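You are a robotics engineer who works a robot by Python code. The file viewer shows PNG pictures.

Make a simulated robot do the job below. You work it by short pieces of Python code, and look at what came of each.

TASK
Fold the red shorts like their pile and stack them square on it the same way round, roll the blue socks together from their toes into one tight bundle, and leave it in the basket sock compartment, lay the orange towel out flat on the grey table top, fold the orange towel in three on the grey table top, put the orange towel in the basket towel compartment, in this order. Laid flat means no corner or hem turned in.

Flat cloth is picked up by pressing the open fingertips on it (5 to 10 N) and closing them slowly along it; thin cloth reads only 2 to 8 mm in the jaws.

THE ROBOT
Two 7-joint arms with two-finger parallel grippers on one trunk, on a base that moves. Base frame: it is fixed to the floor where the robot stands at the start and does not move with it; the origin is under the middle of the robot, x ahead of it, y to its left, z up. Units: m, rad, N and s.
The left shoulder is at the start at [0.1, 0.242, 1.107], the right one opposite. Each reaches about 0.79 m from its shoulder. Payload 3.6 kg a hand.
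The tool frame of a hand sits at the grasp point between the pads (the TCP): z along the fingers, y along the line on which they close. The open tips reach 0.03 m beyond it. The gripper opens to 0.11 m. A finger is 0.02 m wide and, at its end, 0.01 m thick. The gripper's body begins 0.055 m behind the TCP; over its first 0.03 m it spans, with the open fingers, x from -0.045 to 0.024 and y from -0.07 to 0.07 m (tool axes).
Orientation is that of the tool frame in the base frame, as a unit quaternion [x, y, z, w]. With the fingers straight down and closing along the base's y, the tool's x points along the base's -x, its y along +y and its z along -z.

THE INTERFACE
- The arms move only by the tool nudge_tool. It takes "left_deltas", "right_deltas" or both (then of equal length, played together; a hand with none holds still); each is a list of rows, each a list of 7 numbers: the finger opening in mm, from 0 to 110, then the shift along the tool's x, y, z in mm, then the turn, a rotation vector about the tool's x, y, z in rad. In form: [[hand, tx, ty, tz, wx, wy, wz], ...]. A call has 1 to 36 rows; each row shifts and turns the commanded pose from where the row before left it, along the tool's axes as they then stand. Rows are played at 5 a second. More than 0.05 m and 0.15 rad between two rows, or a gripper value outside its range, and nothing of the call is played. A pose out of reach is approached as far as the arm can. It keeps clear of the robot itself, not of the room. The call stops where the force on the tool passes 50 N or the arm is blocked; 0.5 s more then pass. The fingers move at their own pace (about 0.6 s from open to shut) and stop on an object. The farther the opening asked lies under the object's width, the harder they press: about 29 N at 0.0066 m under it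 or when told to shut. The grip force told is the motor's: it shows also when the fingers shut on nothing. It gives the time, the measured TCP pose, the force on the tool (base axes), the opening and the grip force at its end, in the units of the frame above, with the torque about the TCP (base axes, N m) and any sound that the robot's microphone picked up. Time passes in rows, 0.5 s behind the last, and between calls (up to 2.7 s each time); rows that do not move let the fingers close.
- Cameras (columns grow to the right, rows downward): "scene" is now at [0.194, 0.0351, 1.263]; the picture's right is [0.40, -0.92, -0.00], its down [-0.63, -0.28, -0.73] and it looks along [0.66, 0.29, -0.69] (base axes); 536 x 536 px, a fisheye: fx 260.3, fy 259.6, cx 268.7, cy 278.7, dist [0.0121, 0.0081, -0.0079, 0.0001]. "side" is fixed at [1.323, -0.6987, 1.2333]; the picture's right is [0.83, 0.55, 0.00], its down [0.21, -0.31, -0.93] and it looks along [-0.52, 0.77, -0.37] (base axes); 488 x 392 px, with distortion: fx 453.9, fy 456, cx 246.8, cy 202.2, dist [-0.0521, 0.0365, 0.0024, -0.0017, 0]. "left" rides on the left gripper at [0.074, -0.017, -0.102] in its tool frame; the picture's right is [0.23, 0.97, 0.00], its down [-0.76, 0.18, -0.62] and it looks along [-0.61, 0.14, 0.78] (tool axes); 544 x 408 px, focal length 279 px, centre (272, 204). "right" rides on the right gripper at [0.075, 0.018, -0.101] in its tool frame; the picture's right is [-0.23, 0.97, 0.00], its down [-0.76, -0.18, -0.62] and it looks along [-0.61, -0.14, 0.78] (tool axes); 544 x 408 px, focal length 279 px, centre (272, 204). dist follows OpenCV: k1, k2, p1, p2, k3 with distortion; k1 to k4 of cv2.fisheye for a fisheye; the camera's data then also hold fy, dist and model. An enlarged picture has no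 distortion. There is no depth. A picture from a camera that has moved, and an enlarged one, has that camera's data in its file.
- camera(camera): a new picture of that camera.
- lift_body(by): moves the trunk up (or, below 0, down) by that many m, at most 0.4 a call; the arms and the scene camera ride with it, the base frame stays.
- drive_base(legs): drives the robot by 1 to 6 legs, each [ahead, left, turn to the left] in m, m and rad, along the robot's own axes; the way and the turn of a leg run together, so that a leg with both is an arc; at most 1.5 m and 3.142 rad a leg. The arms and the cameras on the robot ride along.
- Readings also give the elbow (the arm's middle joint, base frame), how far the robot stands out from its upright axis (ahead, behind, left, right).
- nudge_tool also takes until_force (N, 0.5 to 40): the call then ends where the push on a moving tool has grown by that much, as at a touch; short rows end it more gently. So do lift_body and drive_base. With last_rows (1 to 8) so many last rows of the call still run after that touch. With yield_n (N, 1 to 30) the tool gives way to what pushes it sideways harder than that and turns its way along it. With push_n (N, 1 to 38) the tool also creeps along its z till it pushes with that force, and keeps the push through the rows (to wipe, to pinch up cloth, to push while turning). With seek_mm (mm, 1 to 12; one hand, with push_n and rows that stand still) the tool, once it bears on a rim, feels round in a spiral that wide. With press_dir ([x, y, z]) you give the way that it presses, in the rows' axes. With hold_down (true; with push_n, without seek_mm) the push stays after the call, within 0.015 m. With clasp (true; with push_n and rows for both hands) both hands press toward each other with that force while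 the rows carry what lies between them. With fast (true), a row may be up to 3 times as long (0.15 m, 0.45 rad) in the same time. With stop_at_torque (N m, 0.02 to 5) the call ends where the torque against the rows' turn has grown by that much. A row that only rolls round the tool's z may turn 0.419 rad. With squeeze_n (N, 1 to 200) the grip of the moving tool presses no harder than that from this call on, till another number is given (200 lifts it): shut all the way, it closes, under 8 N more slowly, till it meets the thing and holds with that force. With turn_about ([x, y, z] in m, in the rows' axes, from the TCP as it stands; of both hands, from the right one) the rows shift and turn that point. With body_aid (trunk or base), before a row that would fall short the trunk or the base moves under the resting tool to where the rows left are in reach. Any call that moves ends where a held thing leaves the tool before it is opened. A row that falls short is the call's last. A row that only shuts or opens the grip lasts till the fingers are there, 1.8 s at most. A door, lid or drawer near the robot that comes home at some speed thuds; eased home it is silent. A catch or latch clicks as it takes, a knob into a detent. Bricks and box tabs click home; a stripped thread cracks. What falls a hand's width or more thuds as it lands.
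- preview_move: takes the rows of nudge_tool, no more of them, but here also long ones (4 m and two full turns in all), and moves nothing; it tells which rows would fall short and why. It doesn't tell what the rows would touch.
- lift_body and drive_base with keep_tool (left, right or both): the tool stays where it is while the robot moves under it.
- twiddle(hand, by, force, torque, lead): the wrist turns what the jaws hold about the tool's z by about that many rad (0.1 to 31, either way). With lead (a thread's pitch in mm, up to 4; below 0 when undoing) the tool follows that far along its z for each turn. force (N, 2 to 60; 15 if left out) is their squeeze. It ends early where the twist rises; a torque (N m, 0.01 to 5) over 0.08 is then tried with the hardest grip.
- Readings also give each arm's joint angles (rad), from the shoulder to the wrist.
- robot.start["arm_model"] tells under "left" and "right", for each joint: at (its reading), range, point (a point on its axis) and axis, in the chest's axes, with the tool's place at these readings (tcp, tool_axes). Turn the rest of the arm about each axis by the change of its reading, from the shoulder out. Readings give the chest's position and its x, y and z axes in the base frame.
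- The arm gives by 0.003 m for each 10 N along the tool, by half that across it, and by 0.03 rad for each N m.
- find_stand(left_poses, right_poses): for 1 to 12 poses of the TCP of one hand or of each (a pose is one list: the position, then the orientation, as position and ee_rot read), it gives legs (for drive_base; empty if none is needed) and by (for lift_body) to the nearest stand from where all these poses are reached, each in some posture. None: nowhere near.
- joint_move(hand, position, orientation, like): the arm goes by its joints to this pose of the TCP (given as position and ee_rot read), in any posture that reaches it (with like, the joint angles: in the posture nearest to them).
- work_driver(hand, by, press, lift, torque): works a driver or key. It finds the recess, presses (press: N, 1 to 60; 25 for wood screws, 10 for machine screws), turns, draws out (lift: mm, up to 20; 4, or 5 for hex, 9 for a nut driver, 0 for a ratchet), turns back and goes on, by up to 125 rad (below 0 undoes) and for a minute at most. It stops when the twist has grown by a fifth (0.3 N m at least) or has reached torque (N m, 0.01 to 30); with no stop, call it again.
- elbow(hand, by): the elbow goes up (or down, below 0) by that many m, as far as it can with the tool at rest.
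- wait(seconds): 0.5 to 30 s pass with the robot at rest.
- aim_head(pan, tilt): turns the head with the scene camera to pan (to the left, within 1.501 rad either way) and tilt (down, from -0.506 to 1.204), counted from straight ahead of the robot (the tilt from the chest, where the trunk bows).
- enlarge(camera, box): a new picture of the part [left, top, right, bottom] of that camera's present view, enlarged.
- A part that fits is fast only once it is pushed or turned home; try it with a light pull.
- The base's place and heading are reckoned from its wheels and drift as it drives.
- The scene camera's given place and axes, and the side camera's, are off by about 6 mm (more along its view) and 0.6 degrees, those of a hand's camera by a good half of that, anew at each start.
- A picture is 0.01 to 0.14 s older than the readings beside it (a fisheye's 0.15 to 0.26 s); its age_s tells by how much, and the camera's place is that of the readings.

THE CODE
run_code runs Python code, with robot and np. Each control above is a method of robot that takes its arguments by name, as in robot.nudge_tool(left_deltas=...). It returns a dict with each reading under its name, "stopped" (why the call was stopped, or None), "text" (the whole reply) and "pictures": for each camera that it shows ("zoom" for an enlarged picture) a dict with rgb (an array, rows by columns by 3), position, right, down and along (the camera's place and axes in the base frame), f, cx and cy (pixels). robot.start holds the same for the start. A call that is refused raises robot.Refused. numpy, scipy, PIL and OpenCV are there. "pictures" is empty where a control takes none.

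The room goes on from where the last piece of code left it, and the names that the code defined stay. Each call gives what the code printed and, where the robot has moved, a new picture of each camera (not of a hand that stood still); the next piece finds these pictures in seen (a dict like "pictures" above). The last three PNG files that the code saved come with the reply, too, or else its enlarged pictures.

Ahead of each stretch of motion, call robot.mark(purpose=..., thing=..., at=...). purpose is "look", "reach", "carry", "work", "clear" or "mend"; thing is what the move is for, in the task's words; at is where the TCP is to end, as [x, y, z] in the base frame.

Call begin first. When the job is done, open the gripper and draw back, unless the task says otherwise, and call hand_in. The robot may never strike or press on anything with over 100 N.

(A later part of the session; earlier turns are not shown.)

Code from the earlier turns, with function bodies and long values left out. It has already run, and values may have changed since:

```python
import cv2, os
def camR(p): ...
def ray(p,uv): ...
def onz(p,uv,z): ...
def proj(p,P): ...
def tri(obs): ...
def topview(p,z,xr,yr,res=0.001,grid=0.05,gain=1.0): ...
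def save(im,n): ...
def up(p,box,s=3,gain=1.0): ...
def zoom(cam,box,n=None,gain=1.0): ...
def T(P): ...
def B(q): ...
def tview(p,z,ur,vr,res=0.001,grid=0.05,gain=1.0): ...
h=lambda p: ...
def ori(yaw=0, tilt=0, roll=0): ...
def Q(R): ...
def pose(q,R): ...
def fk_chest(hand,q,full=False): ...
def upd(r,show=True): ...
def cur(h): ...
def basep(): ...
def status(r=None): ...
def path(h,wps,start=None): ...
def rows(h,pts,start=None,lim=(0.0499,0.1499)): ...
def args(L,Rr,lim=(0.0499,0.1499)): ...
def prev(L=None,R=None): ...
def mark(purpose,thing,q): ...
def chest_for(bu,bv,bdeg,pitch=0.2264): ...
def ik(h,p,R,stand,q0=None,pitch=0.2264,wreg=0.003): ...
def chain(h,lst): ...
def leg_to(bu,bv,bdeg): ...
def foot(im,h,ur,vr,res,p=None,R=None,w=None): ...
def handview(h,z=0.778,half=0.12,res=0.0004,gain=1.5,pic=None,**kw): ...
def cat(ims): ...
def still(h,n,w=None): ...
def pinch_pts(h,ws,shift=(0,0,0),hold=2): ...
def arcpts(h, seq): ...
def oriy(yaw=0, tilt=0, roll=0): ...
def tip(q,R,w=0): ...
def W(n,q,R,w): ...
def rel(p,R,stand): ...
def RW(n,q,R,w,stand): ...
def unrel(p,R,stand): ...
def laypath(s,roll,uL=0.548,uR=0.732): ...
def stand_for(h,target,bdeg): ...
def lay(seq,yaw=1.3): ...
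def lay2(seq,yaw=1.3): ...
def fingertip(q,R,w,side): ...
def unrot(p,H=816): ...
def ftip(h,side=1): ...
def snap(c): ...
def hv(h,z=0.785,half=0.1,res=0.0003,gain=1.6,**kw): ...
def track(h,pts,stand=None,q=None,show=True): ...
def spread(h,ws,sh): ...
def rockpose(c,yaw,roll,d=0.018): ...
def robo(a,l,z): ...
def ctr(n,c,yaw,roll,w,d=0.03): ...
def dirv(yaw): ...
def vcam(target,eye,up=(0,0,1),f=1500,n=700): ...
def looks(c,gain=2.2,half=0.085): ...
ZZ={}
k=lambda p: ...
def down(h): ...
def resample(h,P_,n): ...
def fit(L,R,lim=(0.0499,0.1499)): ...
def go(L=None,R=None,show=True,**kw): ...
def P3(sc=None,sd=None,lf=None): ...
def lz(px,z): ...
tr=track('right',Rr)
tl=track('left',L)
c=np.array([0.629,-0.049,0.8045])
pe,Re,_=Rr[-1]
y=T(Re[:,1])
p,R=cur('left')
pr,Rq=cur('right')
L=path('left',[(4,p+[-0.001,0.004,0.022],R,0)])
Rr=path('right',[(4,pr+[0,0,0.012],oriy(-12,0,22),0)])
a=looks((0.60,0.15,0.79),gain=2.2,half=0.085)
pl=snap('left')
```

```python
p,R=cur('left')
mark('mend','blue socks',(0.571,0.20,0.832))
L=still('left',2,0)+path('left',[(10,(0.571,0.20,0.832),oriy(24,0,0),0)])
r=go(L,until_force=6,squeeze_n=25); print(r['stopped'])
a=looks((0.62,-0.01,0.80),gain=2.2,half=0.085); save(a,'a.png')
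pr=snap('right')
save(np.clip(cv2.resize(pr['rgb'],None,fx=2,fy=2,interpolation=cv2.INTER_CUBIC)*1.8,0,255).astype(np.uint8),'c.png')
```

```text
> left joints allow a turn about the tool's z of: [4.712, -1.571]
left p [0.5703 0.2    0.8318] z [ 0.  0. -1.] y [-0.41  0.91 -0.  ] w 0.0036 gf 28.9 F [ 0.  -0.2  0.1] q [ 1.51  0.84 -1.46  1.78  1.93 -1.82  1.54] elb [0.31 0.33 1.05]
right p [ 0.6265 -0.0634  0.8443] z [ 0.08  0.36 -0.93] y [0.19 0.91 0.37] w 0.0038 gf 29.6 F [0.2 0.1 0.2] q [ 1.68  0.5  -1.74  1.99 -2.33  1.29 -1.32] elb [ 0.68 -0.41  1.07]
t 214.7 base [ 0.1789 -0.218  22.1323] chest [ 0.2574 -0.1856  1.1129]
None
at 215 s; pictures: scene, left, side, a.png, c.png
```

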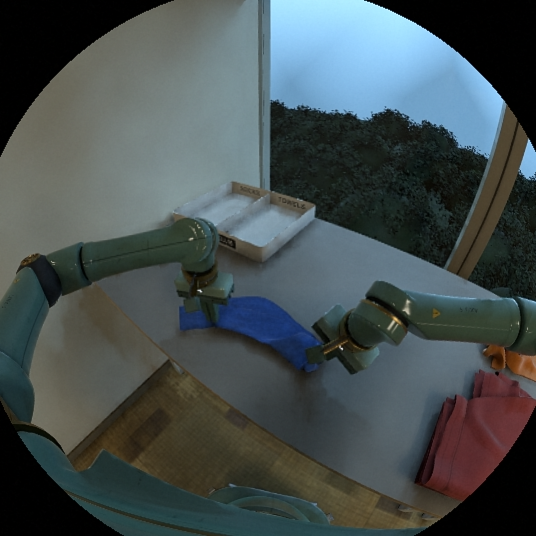

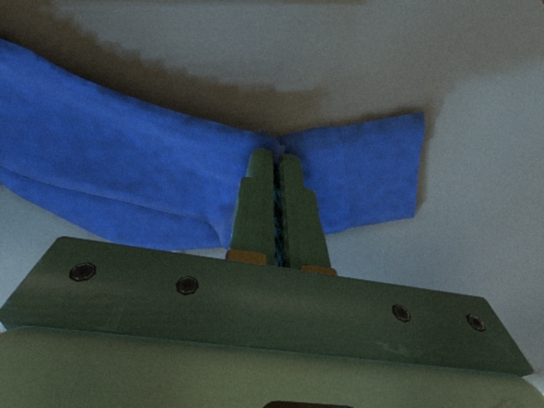

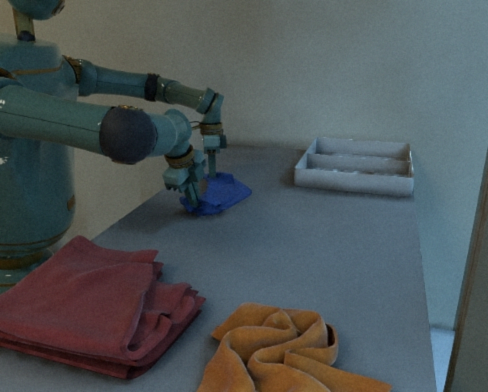

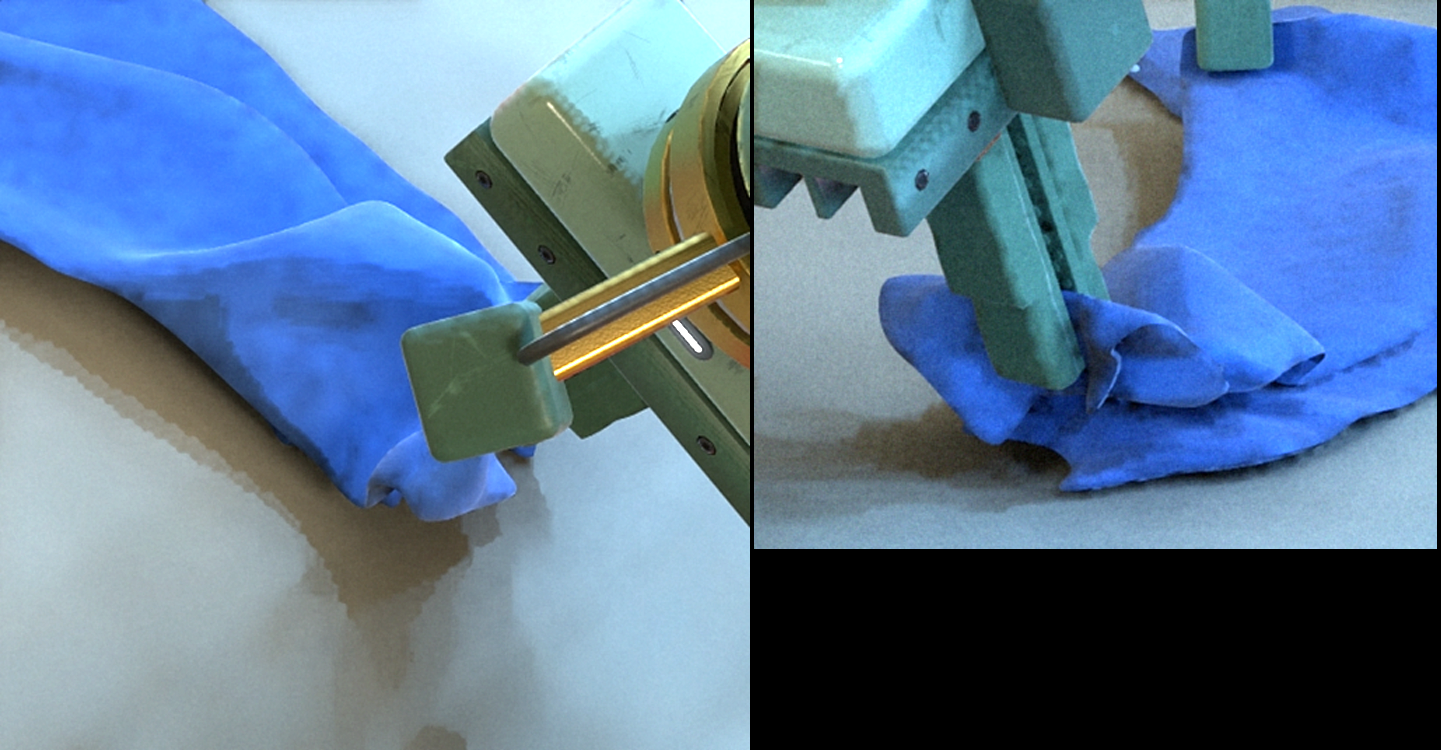

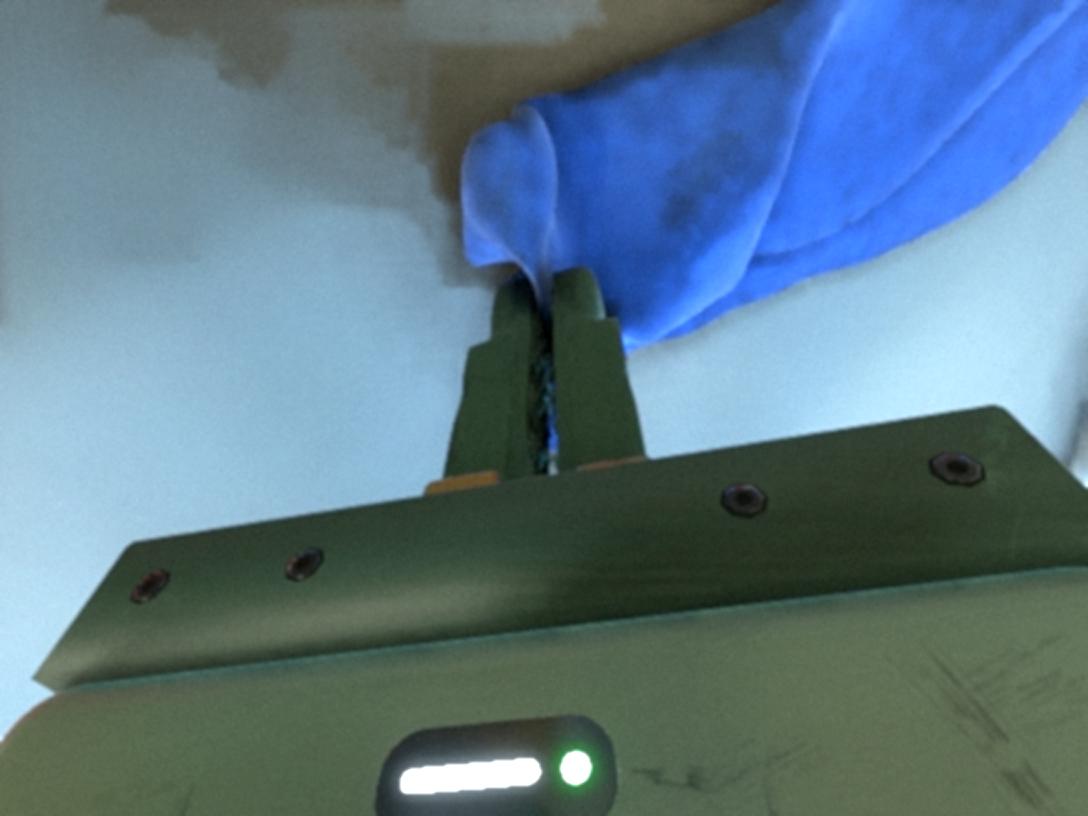

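```python
pl=snap('left')
save(cat([np.array(hv('left',0.781,0.11,0.0004,2.0)),np.array(hv('right',0.785,0.11,0.0004,1.8))]),'b.png')
z=robot.enlarge(camera='scene',box=[165,265,355,405])['pictures']['zoom']
save(tview(z,0.775,(0.47,0.80),(-0.12,0.36),0.0005,0.05,2.0),'a.png')
for px in [(425,113),(414,217),(290,135)]: print(T(np.ravel(onz(pl,px,0.781))).round(3))
```

```text
[0.504 0.255 0.781]
[0.555 0.316 0.781]
[0.56  0.204 0.781]
at 215 s; pictures: b.png, a.png
```

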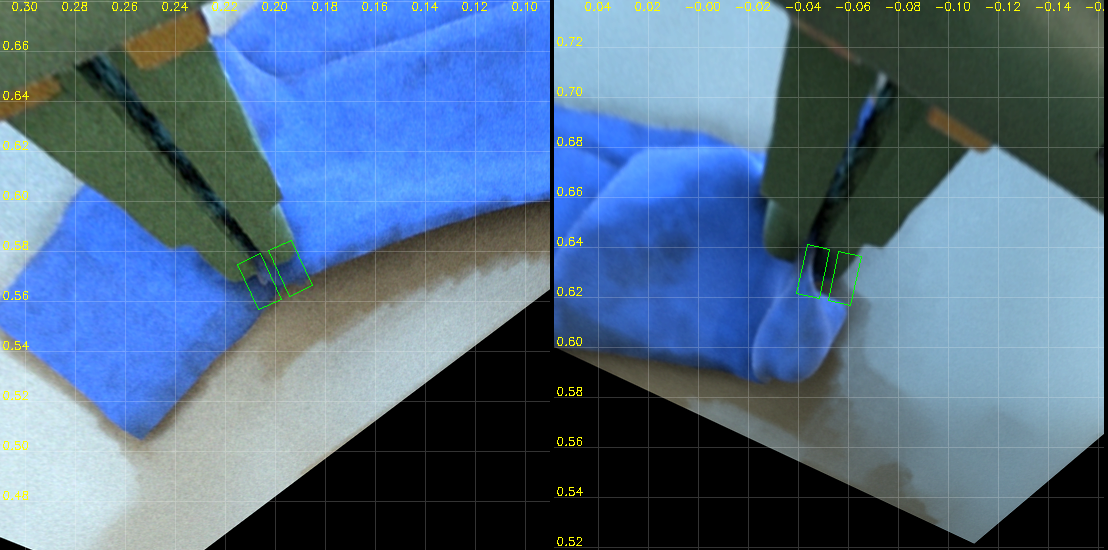

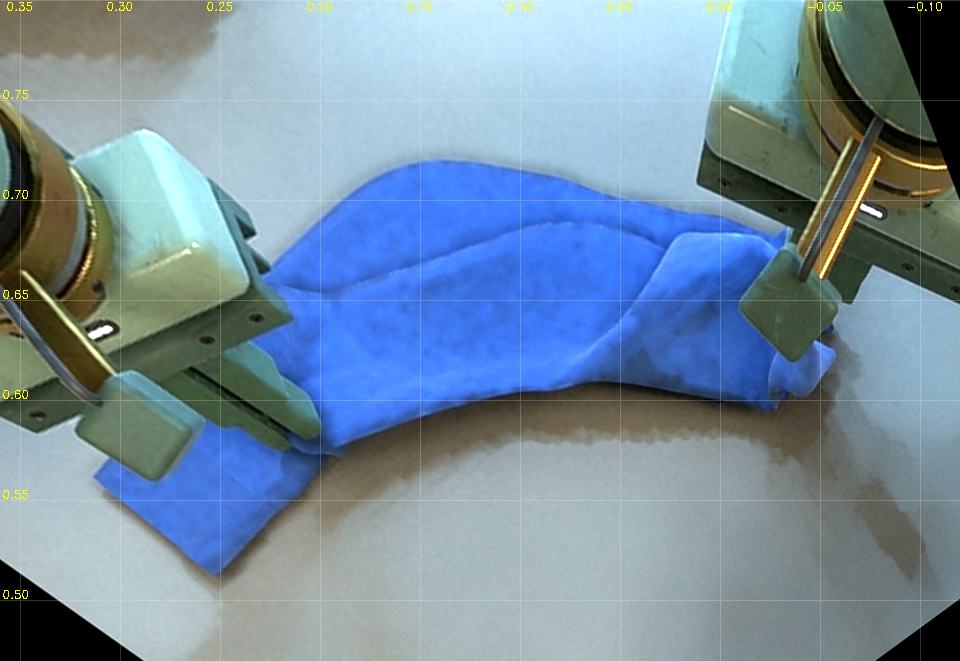

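```python
pr,Rq=cur('right'); c=pr+0.03*T(Rq[:,2]); d=dirv(-12); print(c)
mark('mend','blue socks',(0.545,0.232,0.828))
e=c+0.032*d+[0.002,0,0]; e[2]=0.806
L=path('left',[(4,(0.562,0.217,0.834),oriy(36,0,0),0),(4,(0.546,0.233,0.830),oriy(50,0,0),0)])
Rr=path('right',[ctr(8,e,-16,10,0)])
go(L,Rr)
z=robot.enlarge(camera='scene',box=[165,265,355,405])['pictures']['zoom']
save(tview(z,0.775,(0.47,0.80),(-0.12,0.36),0.0005,0.05,2.0),'a.png')
a=looks((0.63,0.02,0.80),gain=2.2,half=0.1); save(a,'b.png')
```

```text
[ 0.6288 -0.0525  0.8164]
  > left joints allow a turn about the tool's z of: [5.061, -1.047]
  > right joints allow a turn about the tool's z of: [4.887, -1.745]
left p [0.5465 0.2329 0.8297] z [ 0.  0. -1.] y [-0.77  0.64  0.  ] w 0.0036 gf 28.9 F [ 0.3 -0.6  0.1] q [ 1.52  0.95 -1.49  1.82  1.92 -1.77  1.9 ] elb [0.28 0.34 1.06]
right p [ 0.6356 -0.0256  0.8351] z [ 0.05  0.17 -0.99] y [0.27 0.95 0.17] w 0.0038 gf 29.2 F [-0.   0.2  0. ] q [ 1.73  0.26 -1.77  1.7  -2.17  1.44 -1.42] elb [ 0.67 -0.34  1.08]
t 216.6 base [ 0.1789 -0.218  22.1323] chest [ 0.2574 -0.1854  1.1129]
at 217 s; pictures: scene, right, left, side, a.png, b.png
```

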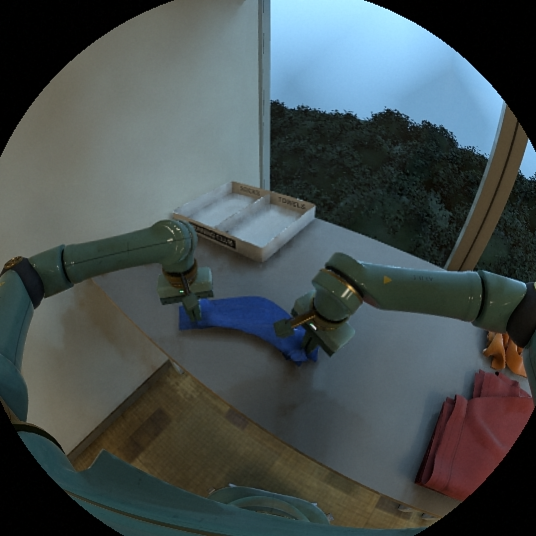

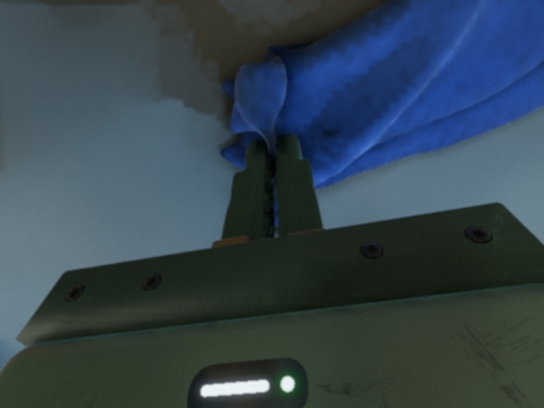

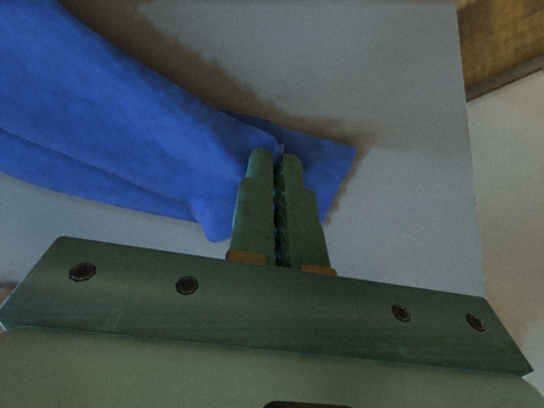

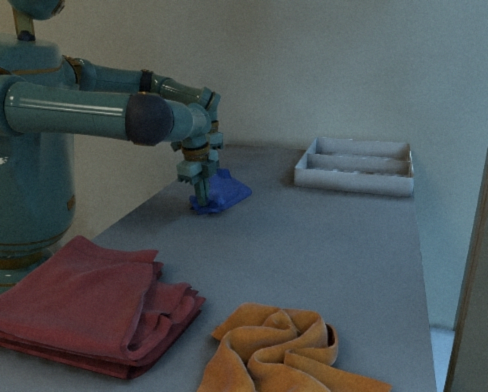

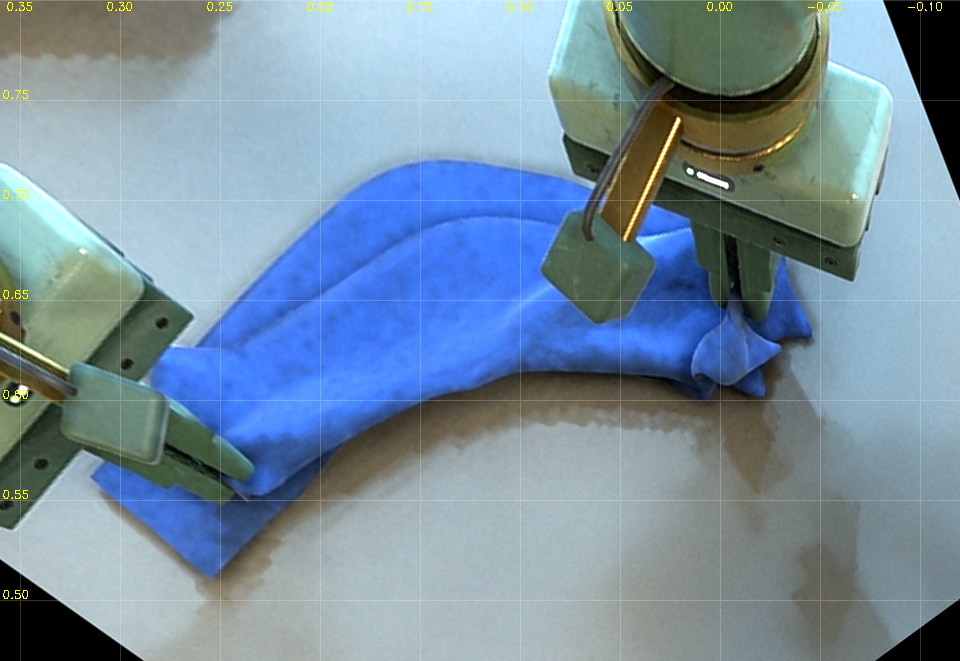

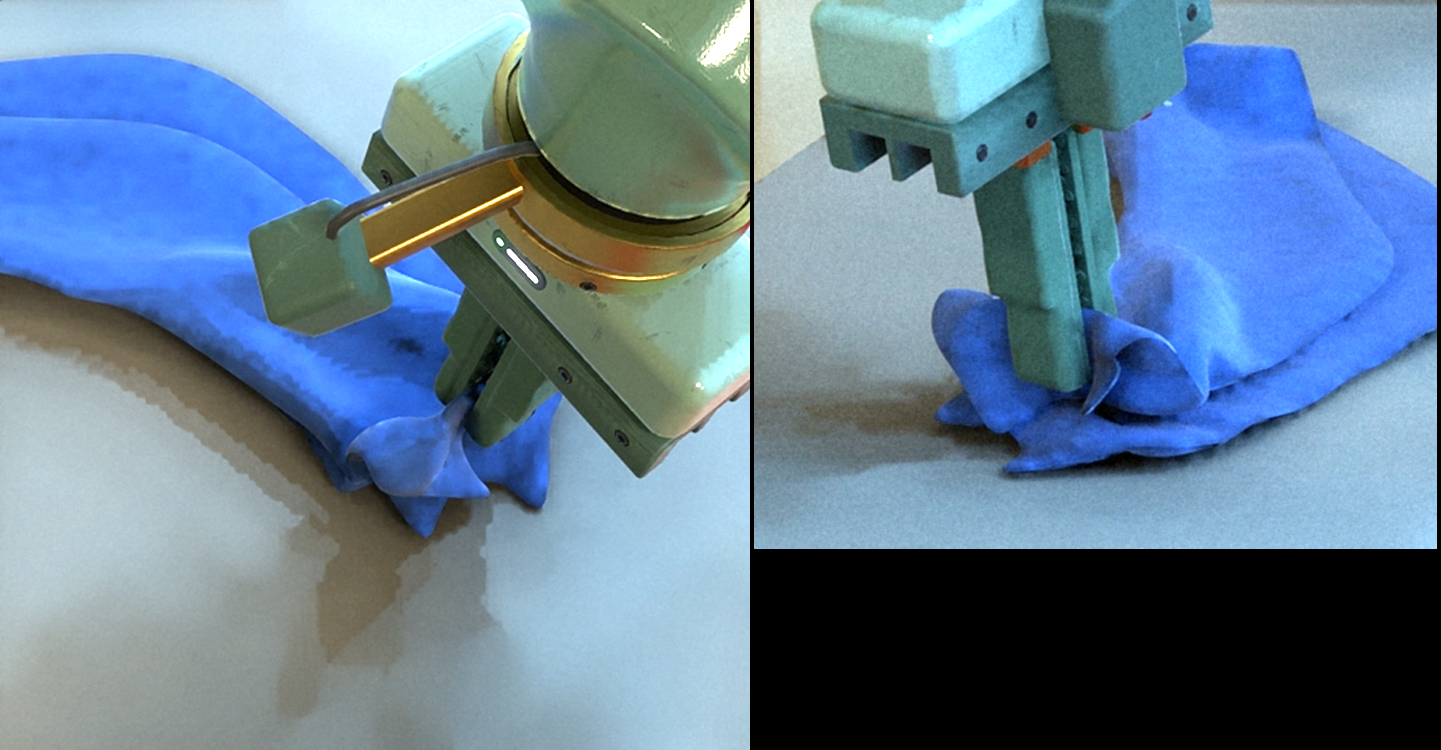

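```python
pr,Rq=cur('right'); c=pr+0.03*T(Rq[:,2]); d=dirv(-14); p,R=cur('left')
mark('clear','blue socks',(0.70,-0.42,1.0))
Rr=path('right',[ctr(3,c-0.004*d+[0,0,0.004],-16,10,34),ctr(3,c-0.015*d+[0,0,0.04],-14,8,44),(5,(0.66,-0.20,0.96),oriy(-5,0,3),50),(6,(0.70,-0.42,1.0),oriy(5,0,0),50)])
L=path('left',[(4,p+[-0.004,0.004,0],R,0),(2,p+[-0.005,0.005,0.002],R,24),(3,p+[0.002,-0.004,0.04],oriy(44,0,0),32),(8,(0.625,0.0,0.875),oriy(-12,0,0),32)])
go(L,Rr)
z=robot.enlarge(camera='scene',box=[165,265,355,405])['pictures']['zoom']
save(tview(z,0.775,(0.47,0.80),(-0.12,0.36),0.0005,0.05,2.0),'a.png')
a=looks((0.63,0.0,0.79),gain=2.2,half=0.09); save(a,'b.png')
save(hv('left',0.785,0.1,0.0003,2.0),'c.png')
```

```text
> left joints allow a turn about the tool's z of: [4.887, -2.269]
  > right joints allow a turn about the tool's z of: [5.934, -0.175]
left p [ 0.6264 -0.0002  0.8757] z [-0.01  0.   -1.  ] y [0.2  0.98 0.  ] w 0.0326 gf 0.1 F [-0.3  0.1  0.1] q [ 1.6   0.3  -1.47  1.67  2.06 -2.    1.42] elb [0.44 0.22 1.05]
right p [ 0.6984 -0.4205  1.    ] z [-0. -0. -1.] y [-0.09  1.   -0.  ] w 0.0499 gf 0.0 F [0.2 0.3 0. ] q [ 2.41  1.42 -1.96  2.13 -2.1   2.13 -2.87] elb [ 0.54 -0.66  1.14]
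t 220.6 base [ 0.1789 -0.218  22.1323] chest [ 0.2573 -0.1857  1.1131]
at 221 s; pictures: scene, right, left, side, a.png, b.png, c.png
```

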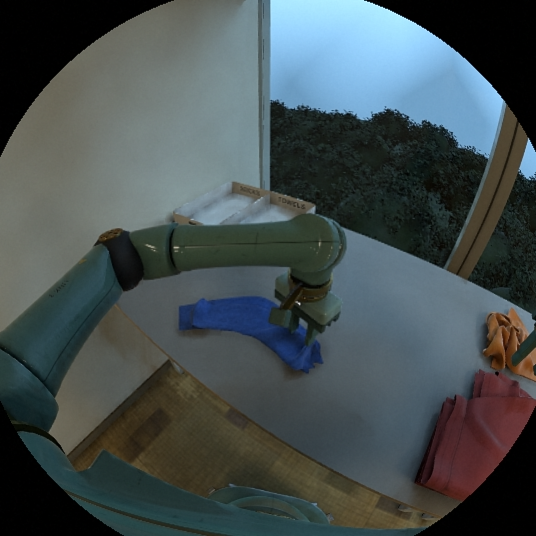

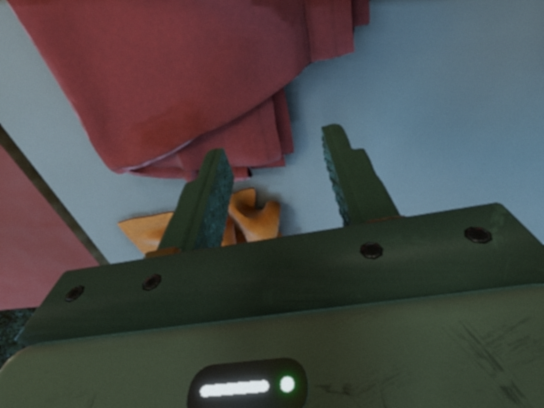

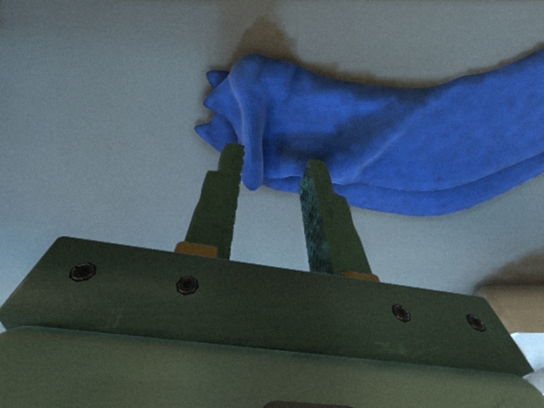

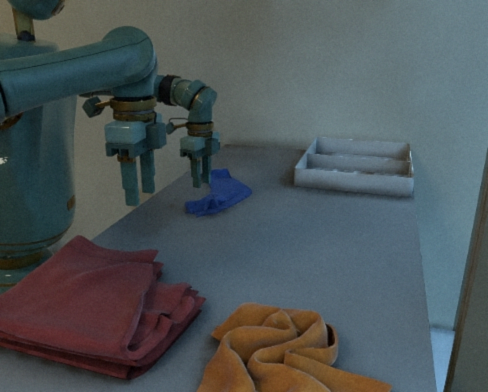

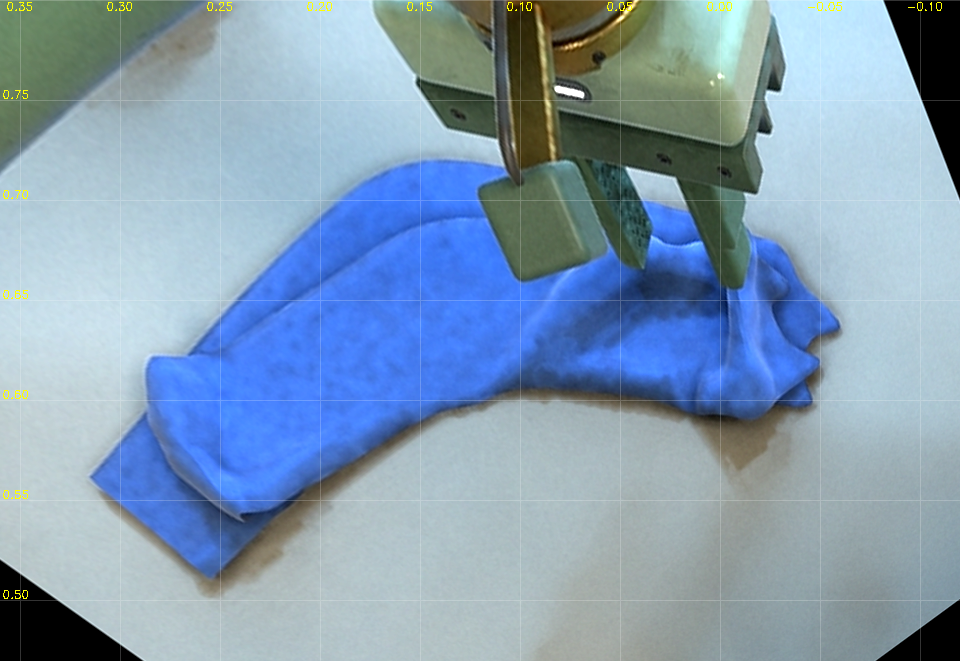

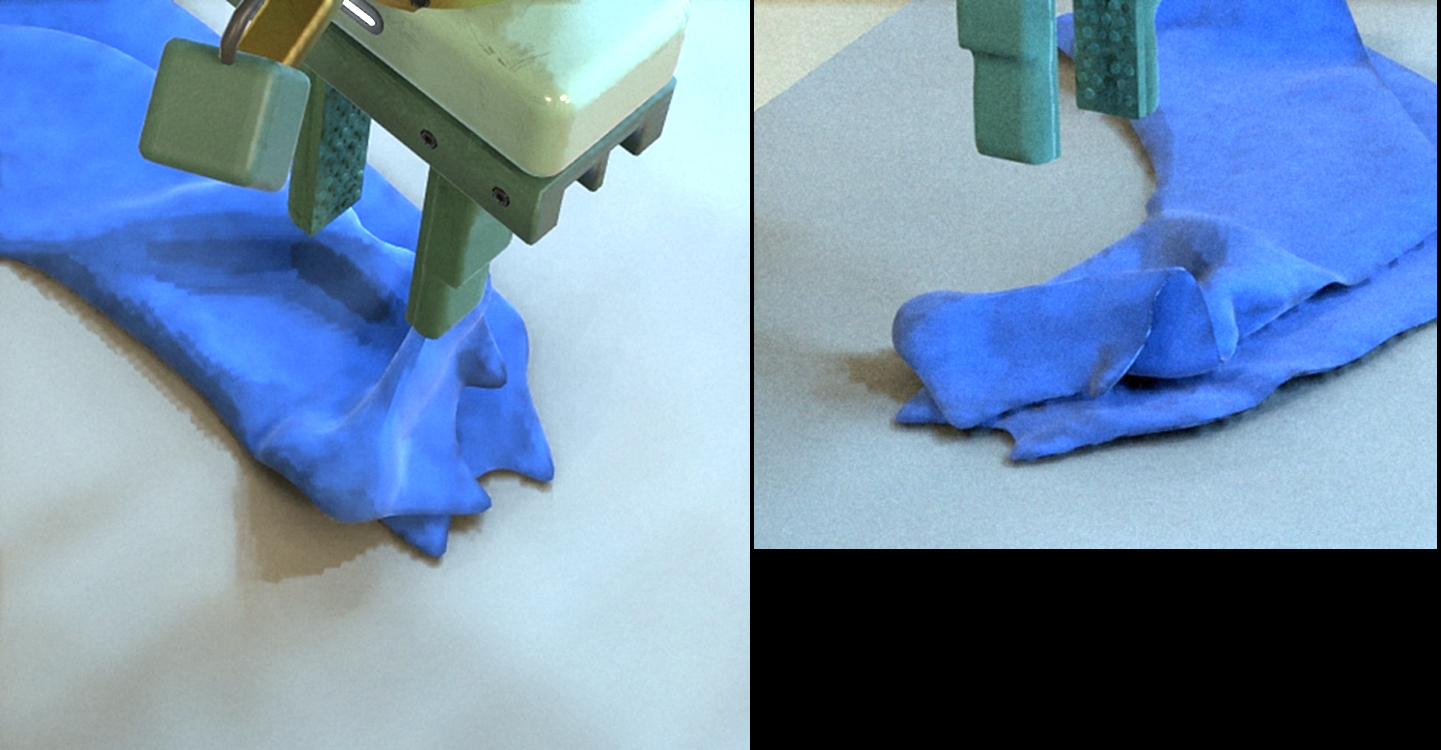

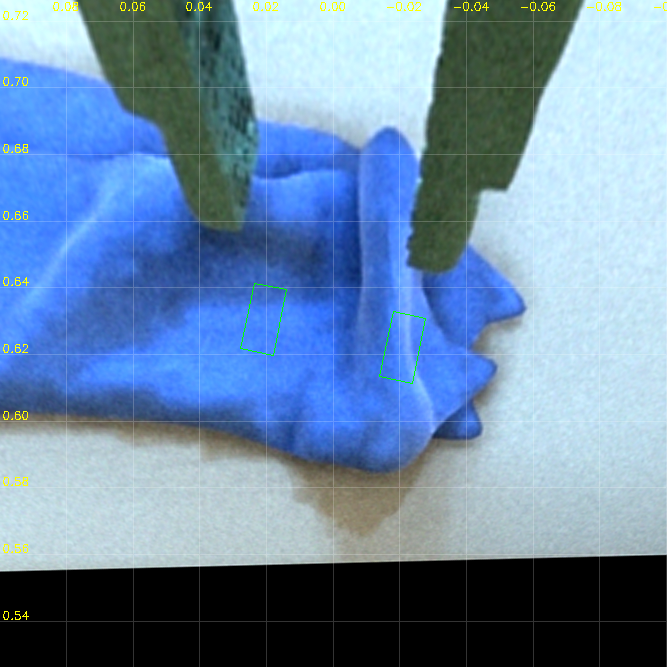

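```python
yw=-10; d=dirv(yw)
c=np.array([0.636,-0.016,0.7845])
mark('reach','blue socks',c+[0,0,0.03])
L=path('left',[ctr(3,c+[0,0,0.03],yw,2,39),ctr(4,c,yw,3,38)])
go(L,show=False)
L=still('left',4)+pinch_pts('left',(32,26,20,14,8,0),shift=0.016*d,hold=2)
go(L,push_n=7)
a=looks((0.63,0.0,0.79),gain=2.2,half=0.07); save(a,'b.png')
```

```text
> left joints allow a turn about the tool's z of: [4.538, -1.745]
left p [ 0.6383 -0.0033  0.8114] z [ 0.02  0.05 -1.  ] y [0.18 0.98 0.05] w 0.0046 gf 29.1 F [ 0.6 -2.1  7.1] q [ 1.49  0.25 -1.52  1.57  1.85 -1.91  1.37] elb [0.44 0.2  1.02]
right p [ 0.6983 -0.4208  1.    ] z [-0. -0. -1.] y [-0.09  1.   -0.  ] w 0.0499 gf 0.1 F [ 0.3 -0.1  0.2] q [ 2.41  1.42 -1.96  2.13 -2.11  2.13 -2.87] elb [ 0.54 -0.66  1.14]
t 225.4 base [ 0.1789 -0.218  22.1323] chest [ 0.257  -0.1862  1.1132]
at 225 s; pictures: scene, left, side, b.png
```

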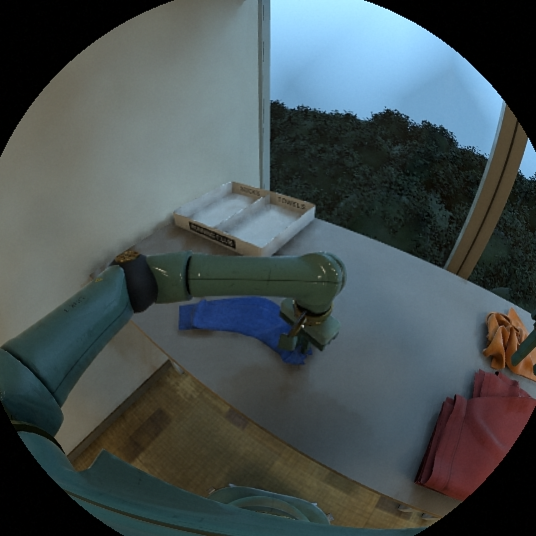

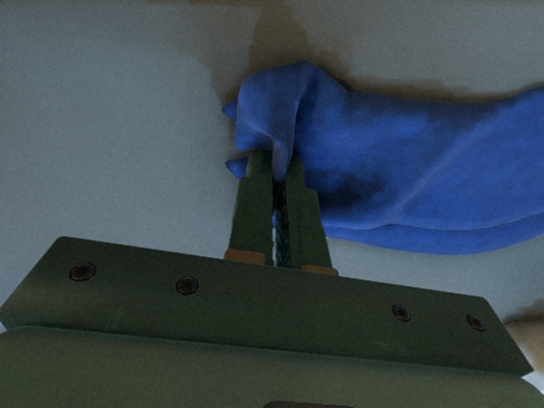

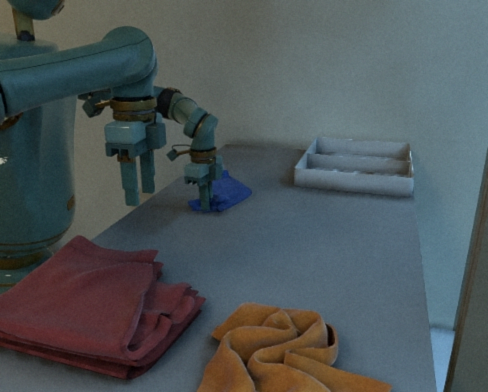

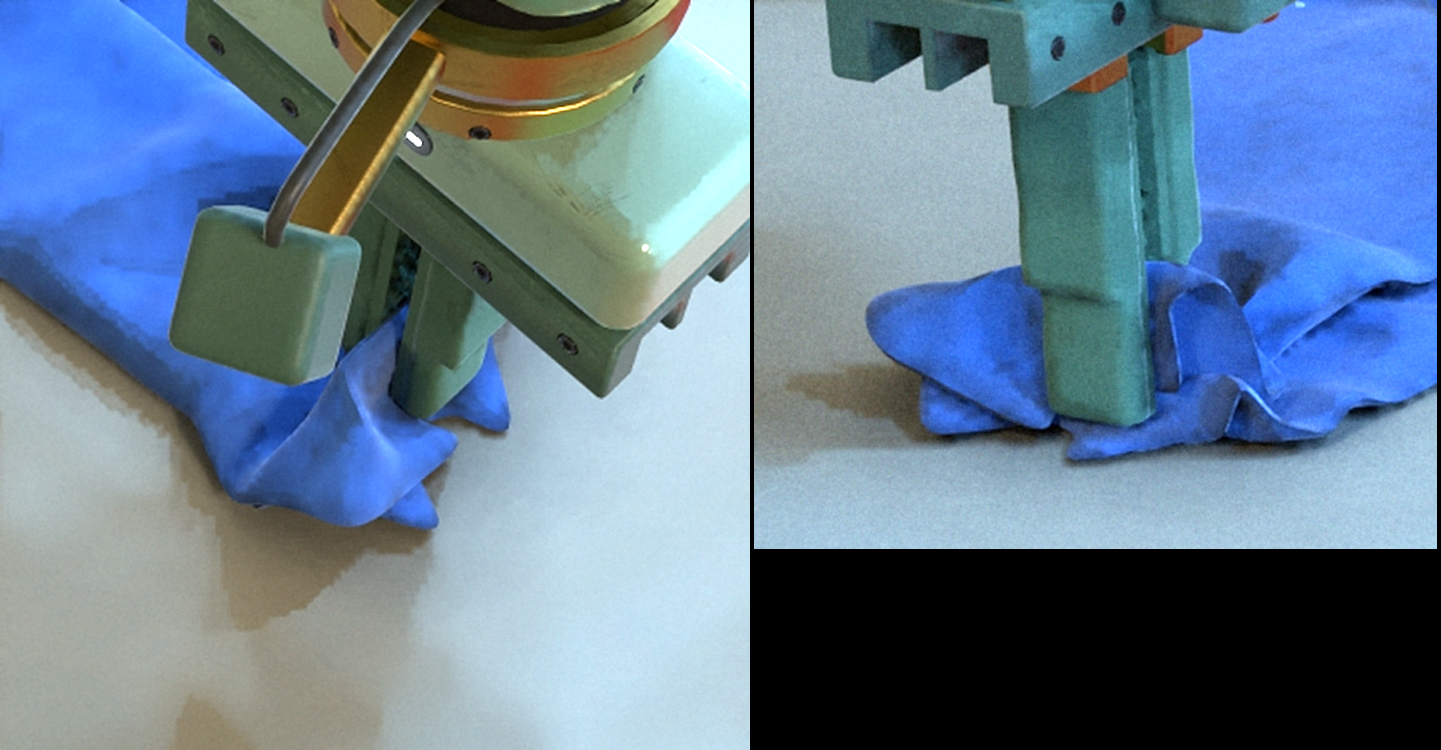

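```python
p,R=cur('left'); c0=p+0.03*T(R[:,2]); yw=-10; d=dirv(yw); print(c0)
def sp(c0,d,s,z): return np.array([c0[0]+s*d[0],c0[1]+s*d[1],z])
mark('work','blue socks',sp(c0,d,0.065,0.822))
L=path('left',[ctr(2,sp(c0,d,0.002,0.800),yw,-5,0),ctr(3,sp(c0,d,0.016,0.818),yw,-28,0)])
go(L)
a=looks((0.635,0.01,0.80),gain=2.2,half=0.07); save(a,'b.png')
```

```text
[ 0.6389 -0.0019  0.7814]
  > left joints allow a turn about the tool's z of: [4.363, -2.618]
left p [0.6452 0.0295 0.8419] z [-0.09 -0.46 -0.88] y [ 0.15  0.87 -0.47] w 0.0041 gf 28.8 F [-0.5 -0.3  0. ] q [ 1.37  0.42 -1.23  1.42  2.18 -1.79  0.92] elb [0.4  0.24 1.  ]
right p [ 0.6987 -0.4205  0.9999] z [-0. -0. -1.] y [-0.09  1.   -0.  ] w 0.0499 gf 0.0 F [0.3 0.  0. ] q [ 2.41  1.42 -1.96  2.13 -2.11  2.13 -2.87] elb [ 0.54 -0.66  1.14]
t 226.9 base [ 0.1789 -0.2181 22.1323] chest [ 0.2574 -0.1859  1.1131]
at 227 s; pictures: scene, left, side, b.png
```

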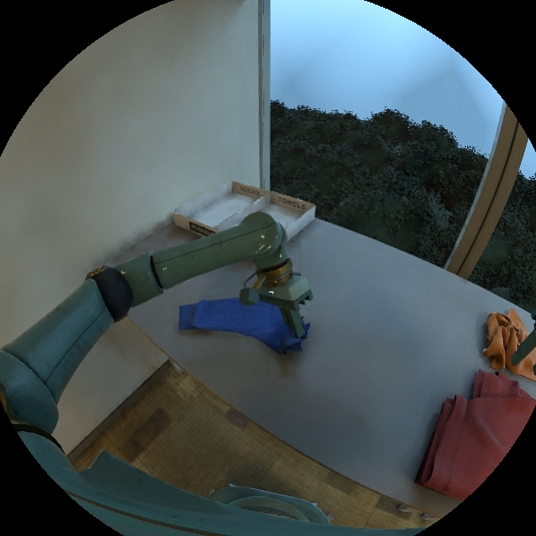

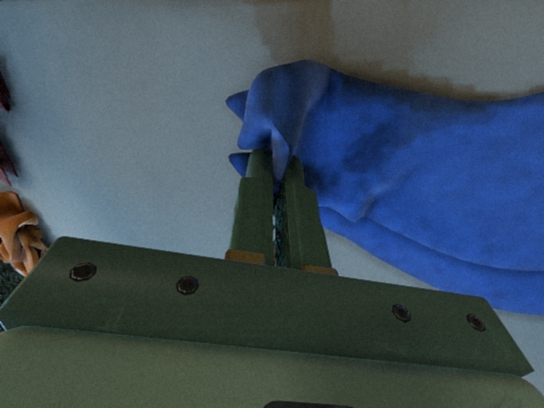

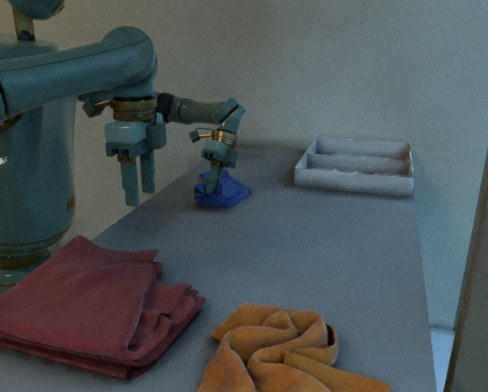

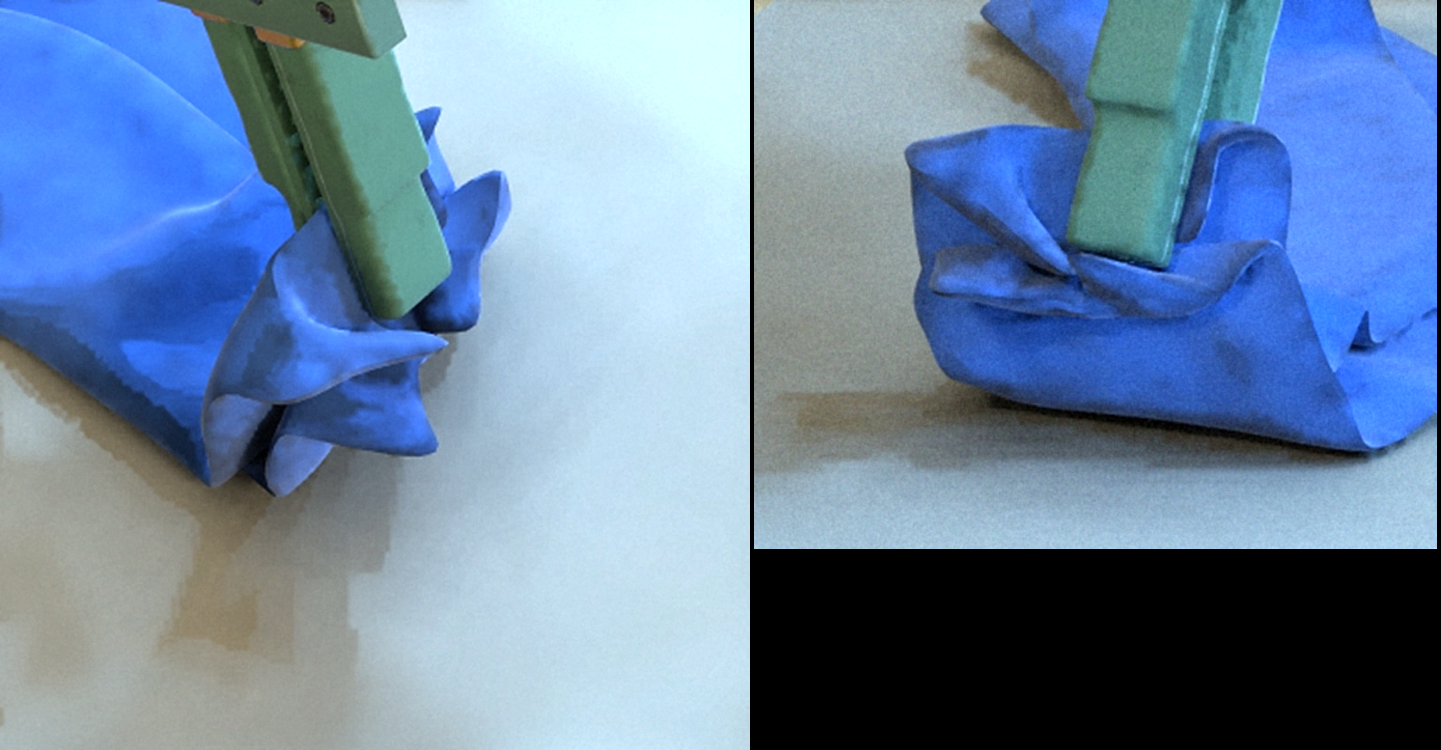

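```python
L=path('left',[ctr(3,sp(c0,d,0.036,0.816),yw,-48,0),ctr(2,sp(c0,d,0.046,0.803),yw,-55,0),ctr(2,sp(c0,d,0.044,0.807),yw,-55,16),
   ctr(3,sp(c0,d,0.064,0.815),yw,-48,30),ctr(4,sp(c0,d,0.060,0.835),yw,-15,52)])
prev(L); go(L)
a=looks((0.645,0.035,0.795),gain=2.2,half=0.07); save(a,'b.png')
save(hv('left',0.80,0.09,0.0003,2.0),'c.png')
```

```text
PREVIEW: every row is in reach
  > left joints allow a turn about the tool's z of: [4.538, -2.618]
left p [0.65   0.0644 0.8642] z [-0.04 -0.25 -0.97] y [ 0.16  0.95 -0.25] w 0.0523 gf 0.0 F [ 0.2  0.  -0.3] q [ 1.5   0.45 -1.32  1.49  2.12 -1.89  1.05] elb [0.41 0.25 1.03]
right p [ 0.6987 -0.4203  0.9997] z [-0. -0. -1.] y [-0.09  1.   -0.  ] w 0.0499 gf 0.1 F [ 0.2 -0.2  0.4] q [ 2.41  1.42 -1.96  2.13 -2.11  2.13 -2.87] elb [ 0.54 -0.66  1.14]
t 230.2 base [ 0.1789 -0.2181 22.1323] chest [ 0.2575 -0.1858  1.1131]
at 230 s; pictures: scene, left, side, b.png, c.png
```

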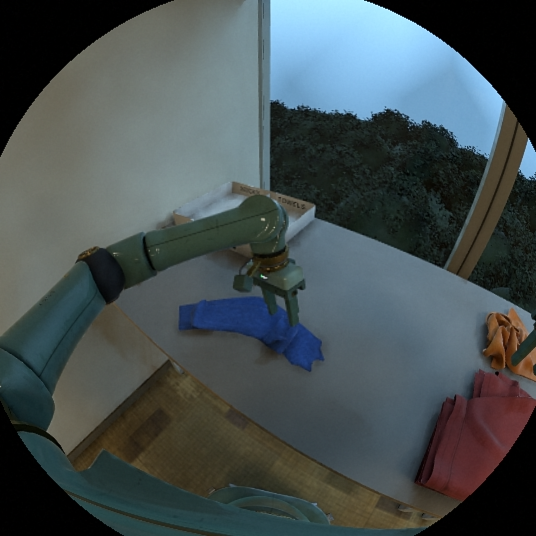

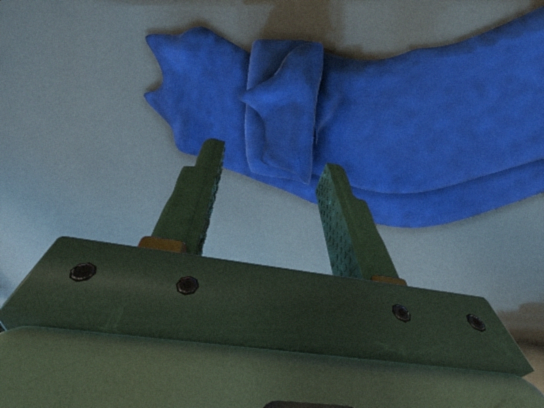

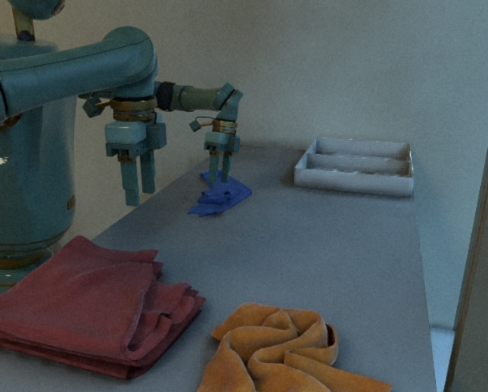

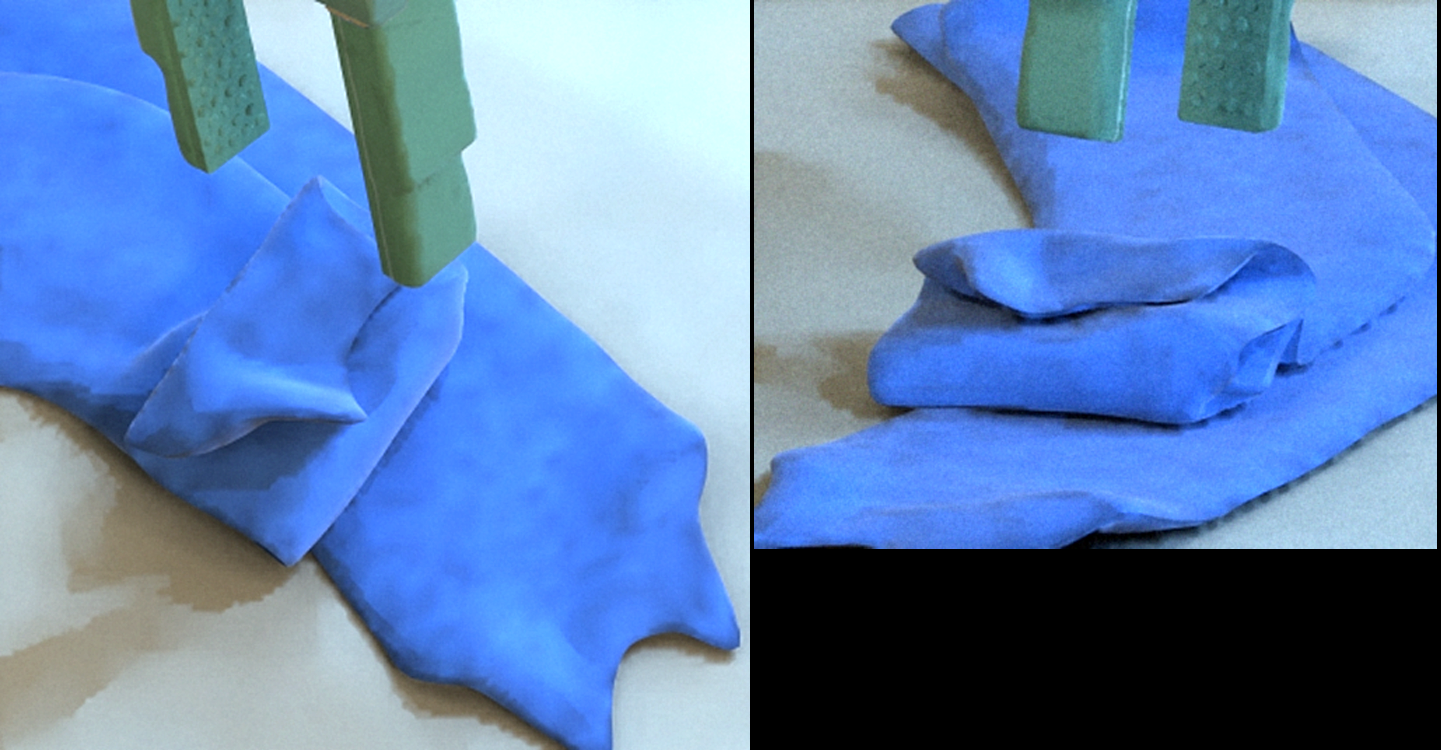

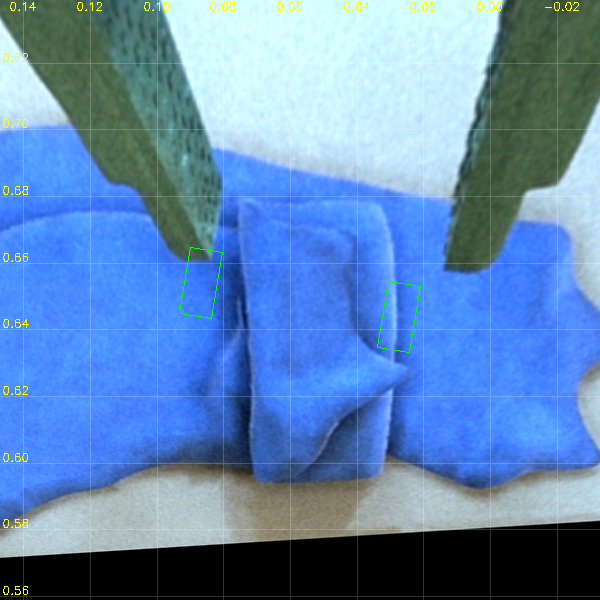

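```python
zl=robot.enlarge(camera='left',box=[130,10,370,190])['pictures']['zoom']; ZZ['left']=zl
save(np.clip(cv2.resize(zl['rgb'],None,fx=2,fy=2,interpolation=cv2.INTER_CUBIC)*2.0,0,255).astype(np.uint8),'c.png')
z=robot.enlarge(camera='scene',box=[165,265,355,405])['pictures']['zoom']
save(tview(z,0.775,(0.47,0.80),(-0.12,0.36),0.0005,0.05,2.0),'a.png')
# arm check for strokes toward -v
q=None
for nm,c_,yw_ in [('toe',(0.66,0.20),22),('mid',(0.68,0.10),5),('heel',(0.675,0.02),-15),('leg',(0.63,-0.06),-33),('end',(0.59,-0.12),-35)]:
    pts=[ctr(1,(c_[0],c_[1],0.805),yw_,r_,30)[1:] for r_ in (0,-25,-50,-25,0,25,55,25,0)]
    tr=track('left',pts,q=q); q=tr[-1][0]
    for i in (2,6): print(nm,np.round(tr[i][0],2),round(tr[i][1],4),round(tr[i][2],3),tr[i][3].round(2),tr[i][4].round(2))
print([j['range'] for j in robot.start['arm_model']['left']['joints']] if 'joints' in robot.start['arm_model']['left'] else robot.start['arm_model']['left'].keys())
```

```text
toe [ 1.17  0.7  -0.93  1.1   2.41 -1.61  0.62] 0.0 0.0 [0.32 0.29 0.97] [0.6  0.36 0.95]
toe [ 1.6  -0.01 -1.9   0.84  2.05 -2.54  1.88] 0.0 0.0 [0.48 0.13 1.04] [0.73 0.03 0.93]
mid [ 1.22  0.44 -0.92  1.    2.38 -1.83  0.63] 0.0 0.0 [0.38 0.24 0.96] [0.67 0.27 0.95]
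mid [ 1.6  -0.15 -1.93  0.99  2.   -2.54  1.89] 0.0 0.0 [0.49 0.09 1.04] [ 0.7  -0.08  0.93]
heel [ 1.29  0.19 -0.95  0.8   2.45 -2.1   0.58] 0.0 0.0 [0.43 0.18 0.97] [0.72 0.18 0.95]
heel [ 1.61 -0.19 -1.95  1.27  1.9  -2.54  1.88] 0.0 0.0 [0.49 0.07 1.04] [ 0.63 -0.15  0.93]
leg [ 1.27  0.08 -1.06  0.93  2.53 -2.22  0.63] 0.0 0.0 [0.44 0.15 0.96] [0.72 0.08 0.95]
leg [ 1.67 -0.29 -2.05  1.57  1.91 -2.53  1.98] 0.0 0.0 [0.49 0.05 1.06] [ 0.53 -0.21  0.93]
end [ 1.17  0.08 -1.08  1.2   2.44 -2.11  0.75] 0.0 0.0 [0.43 0.14 0.94] [0.69 0.02 0.95]
end [ 1.57 -0.37 -1.98  1.61  2.12 -2.83  2.27] 0.0068 0.045 [0.49 0.02 1.03] [ 0.49 -0.25  0.94]
dict_keys(['at', 'range', 'point', 'axis', 'slides', 'tcp', 'tool_axes'])
at 230 s; pictures: c.png, a.png
```

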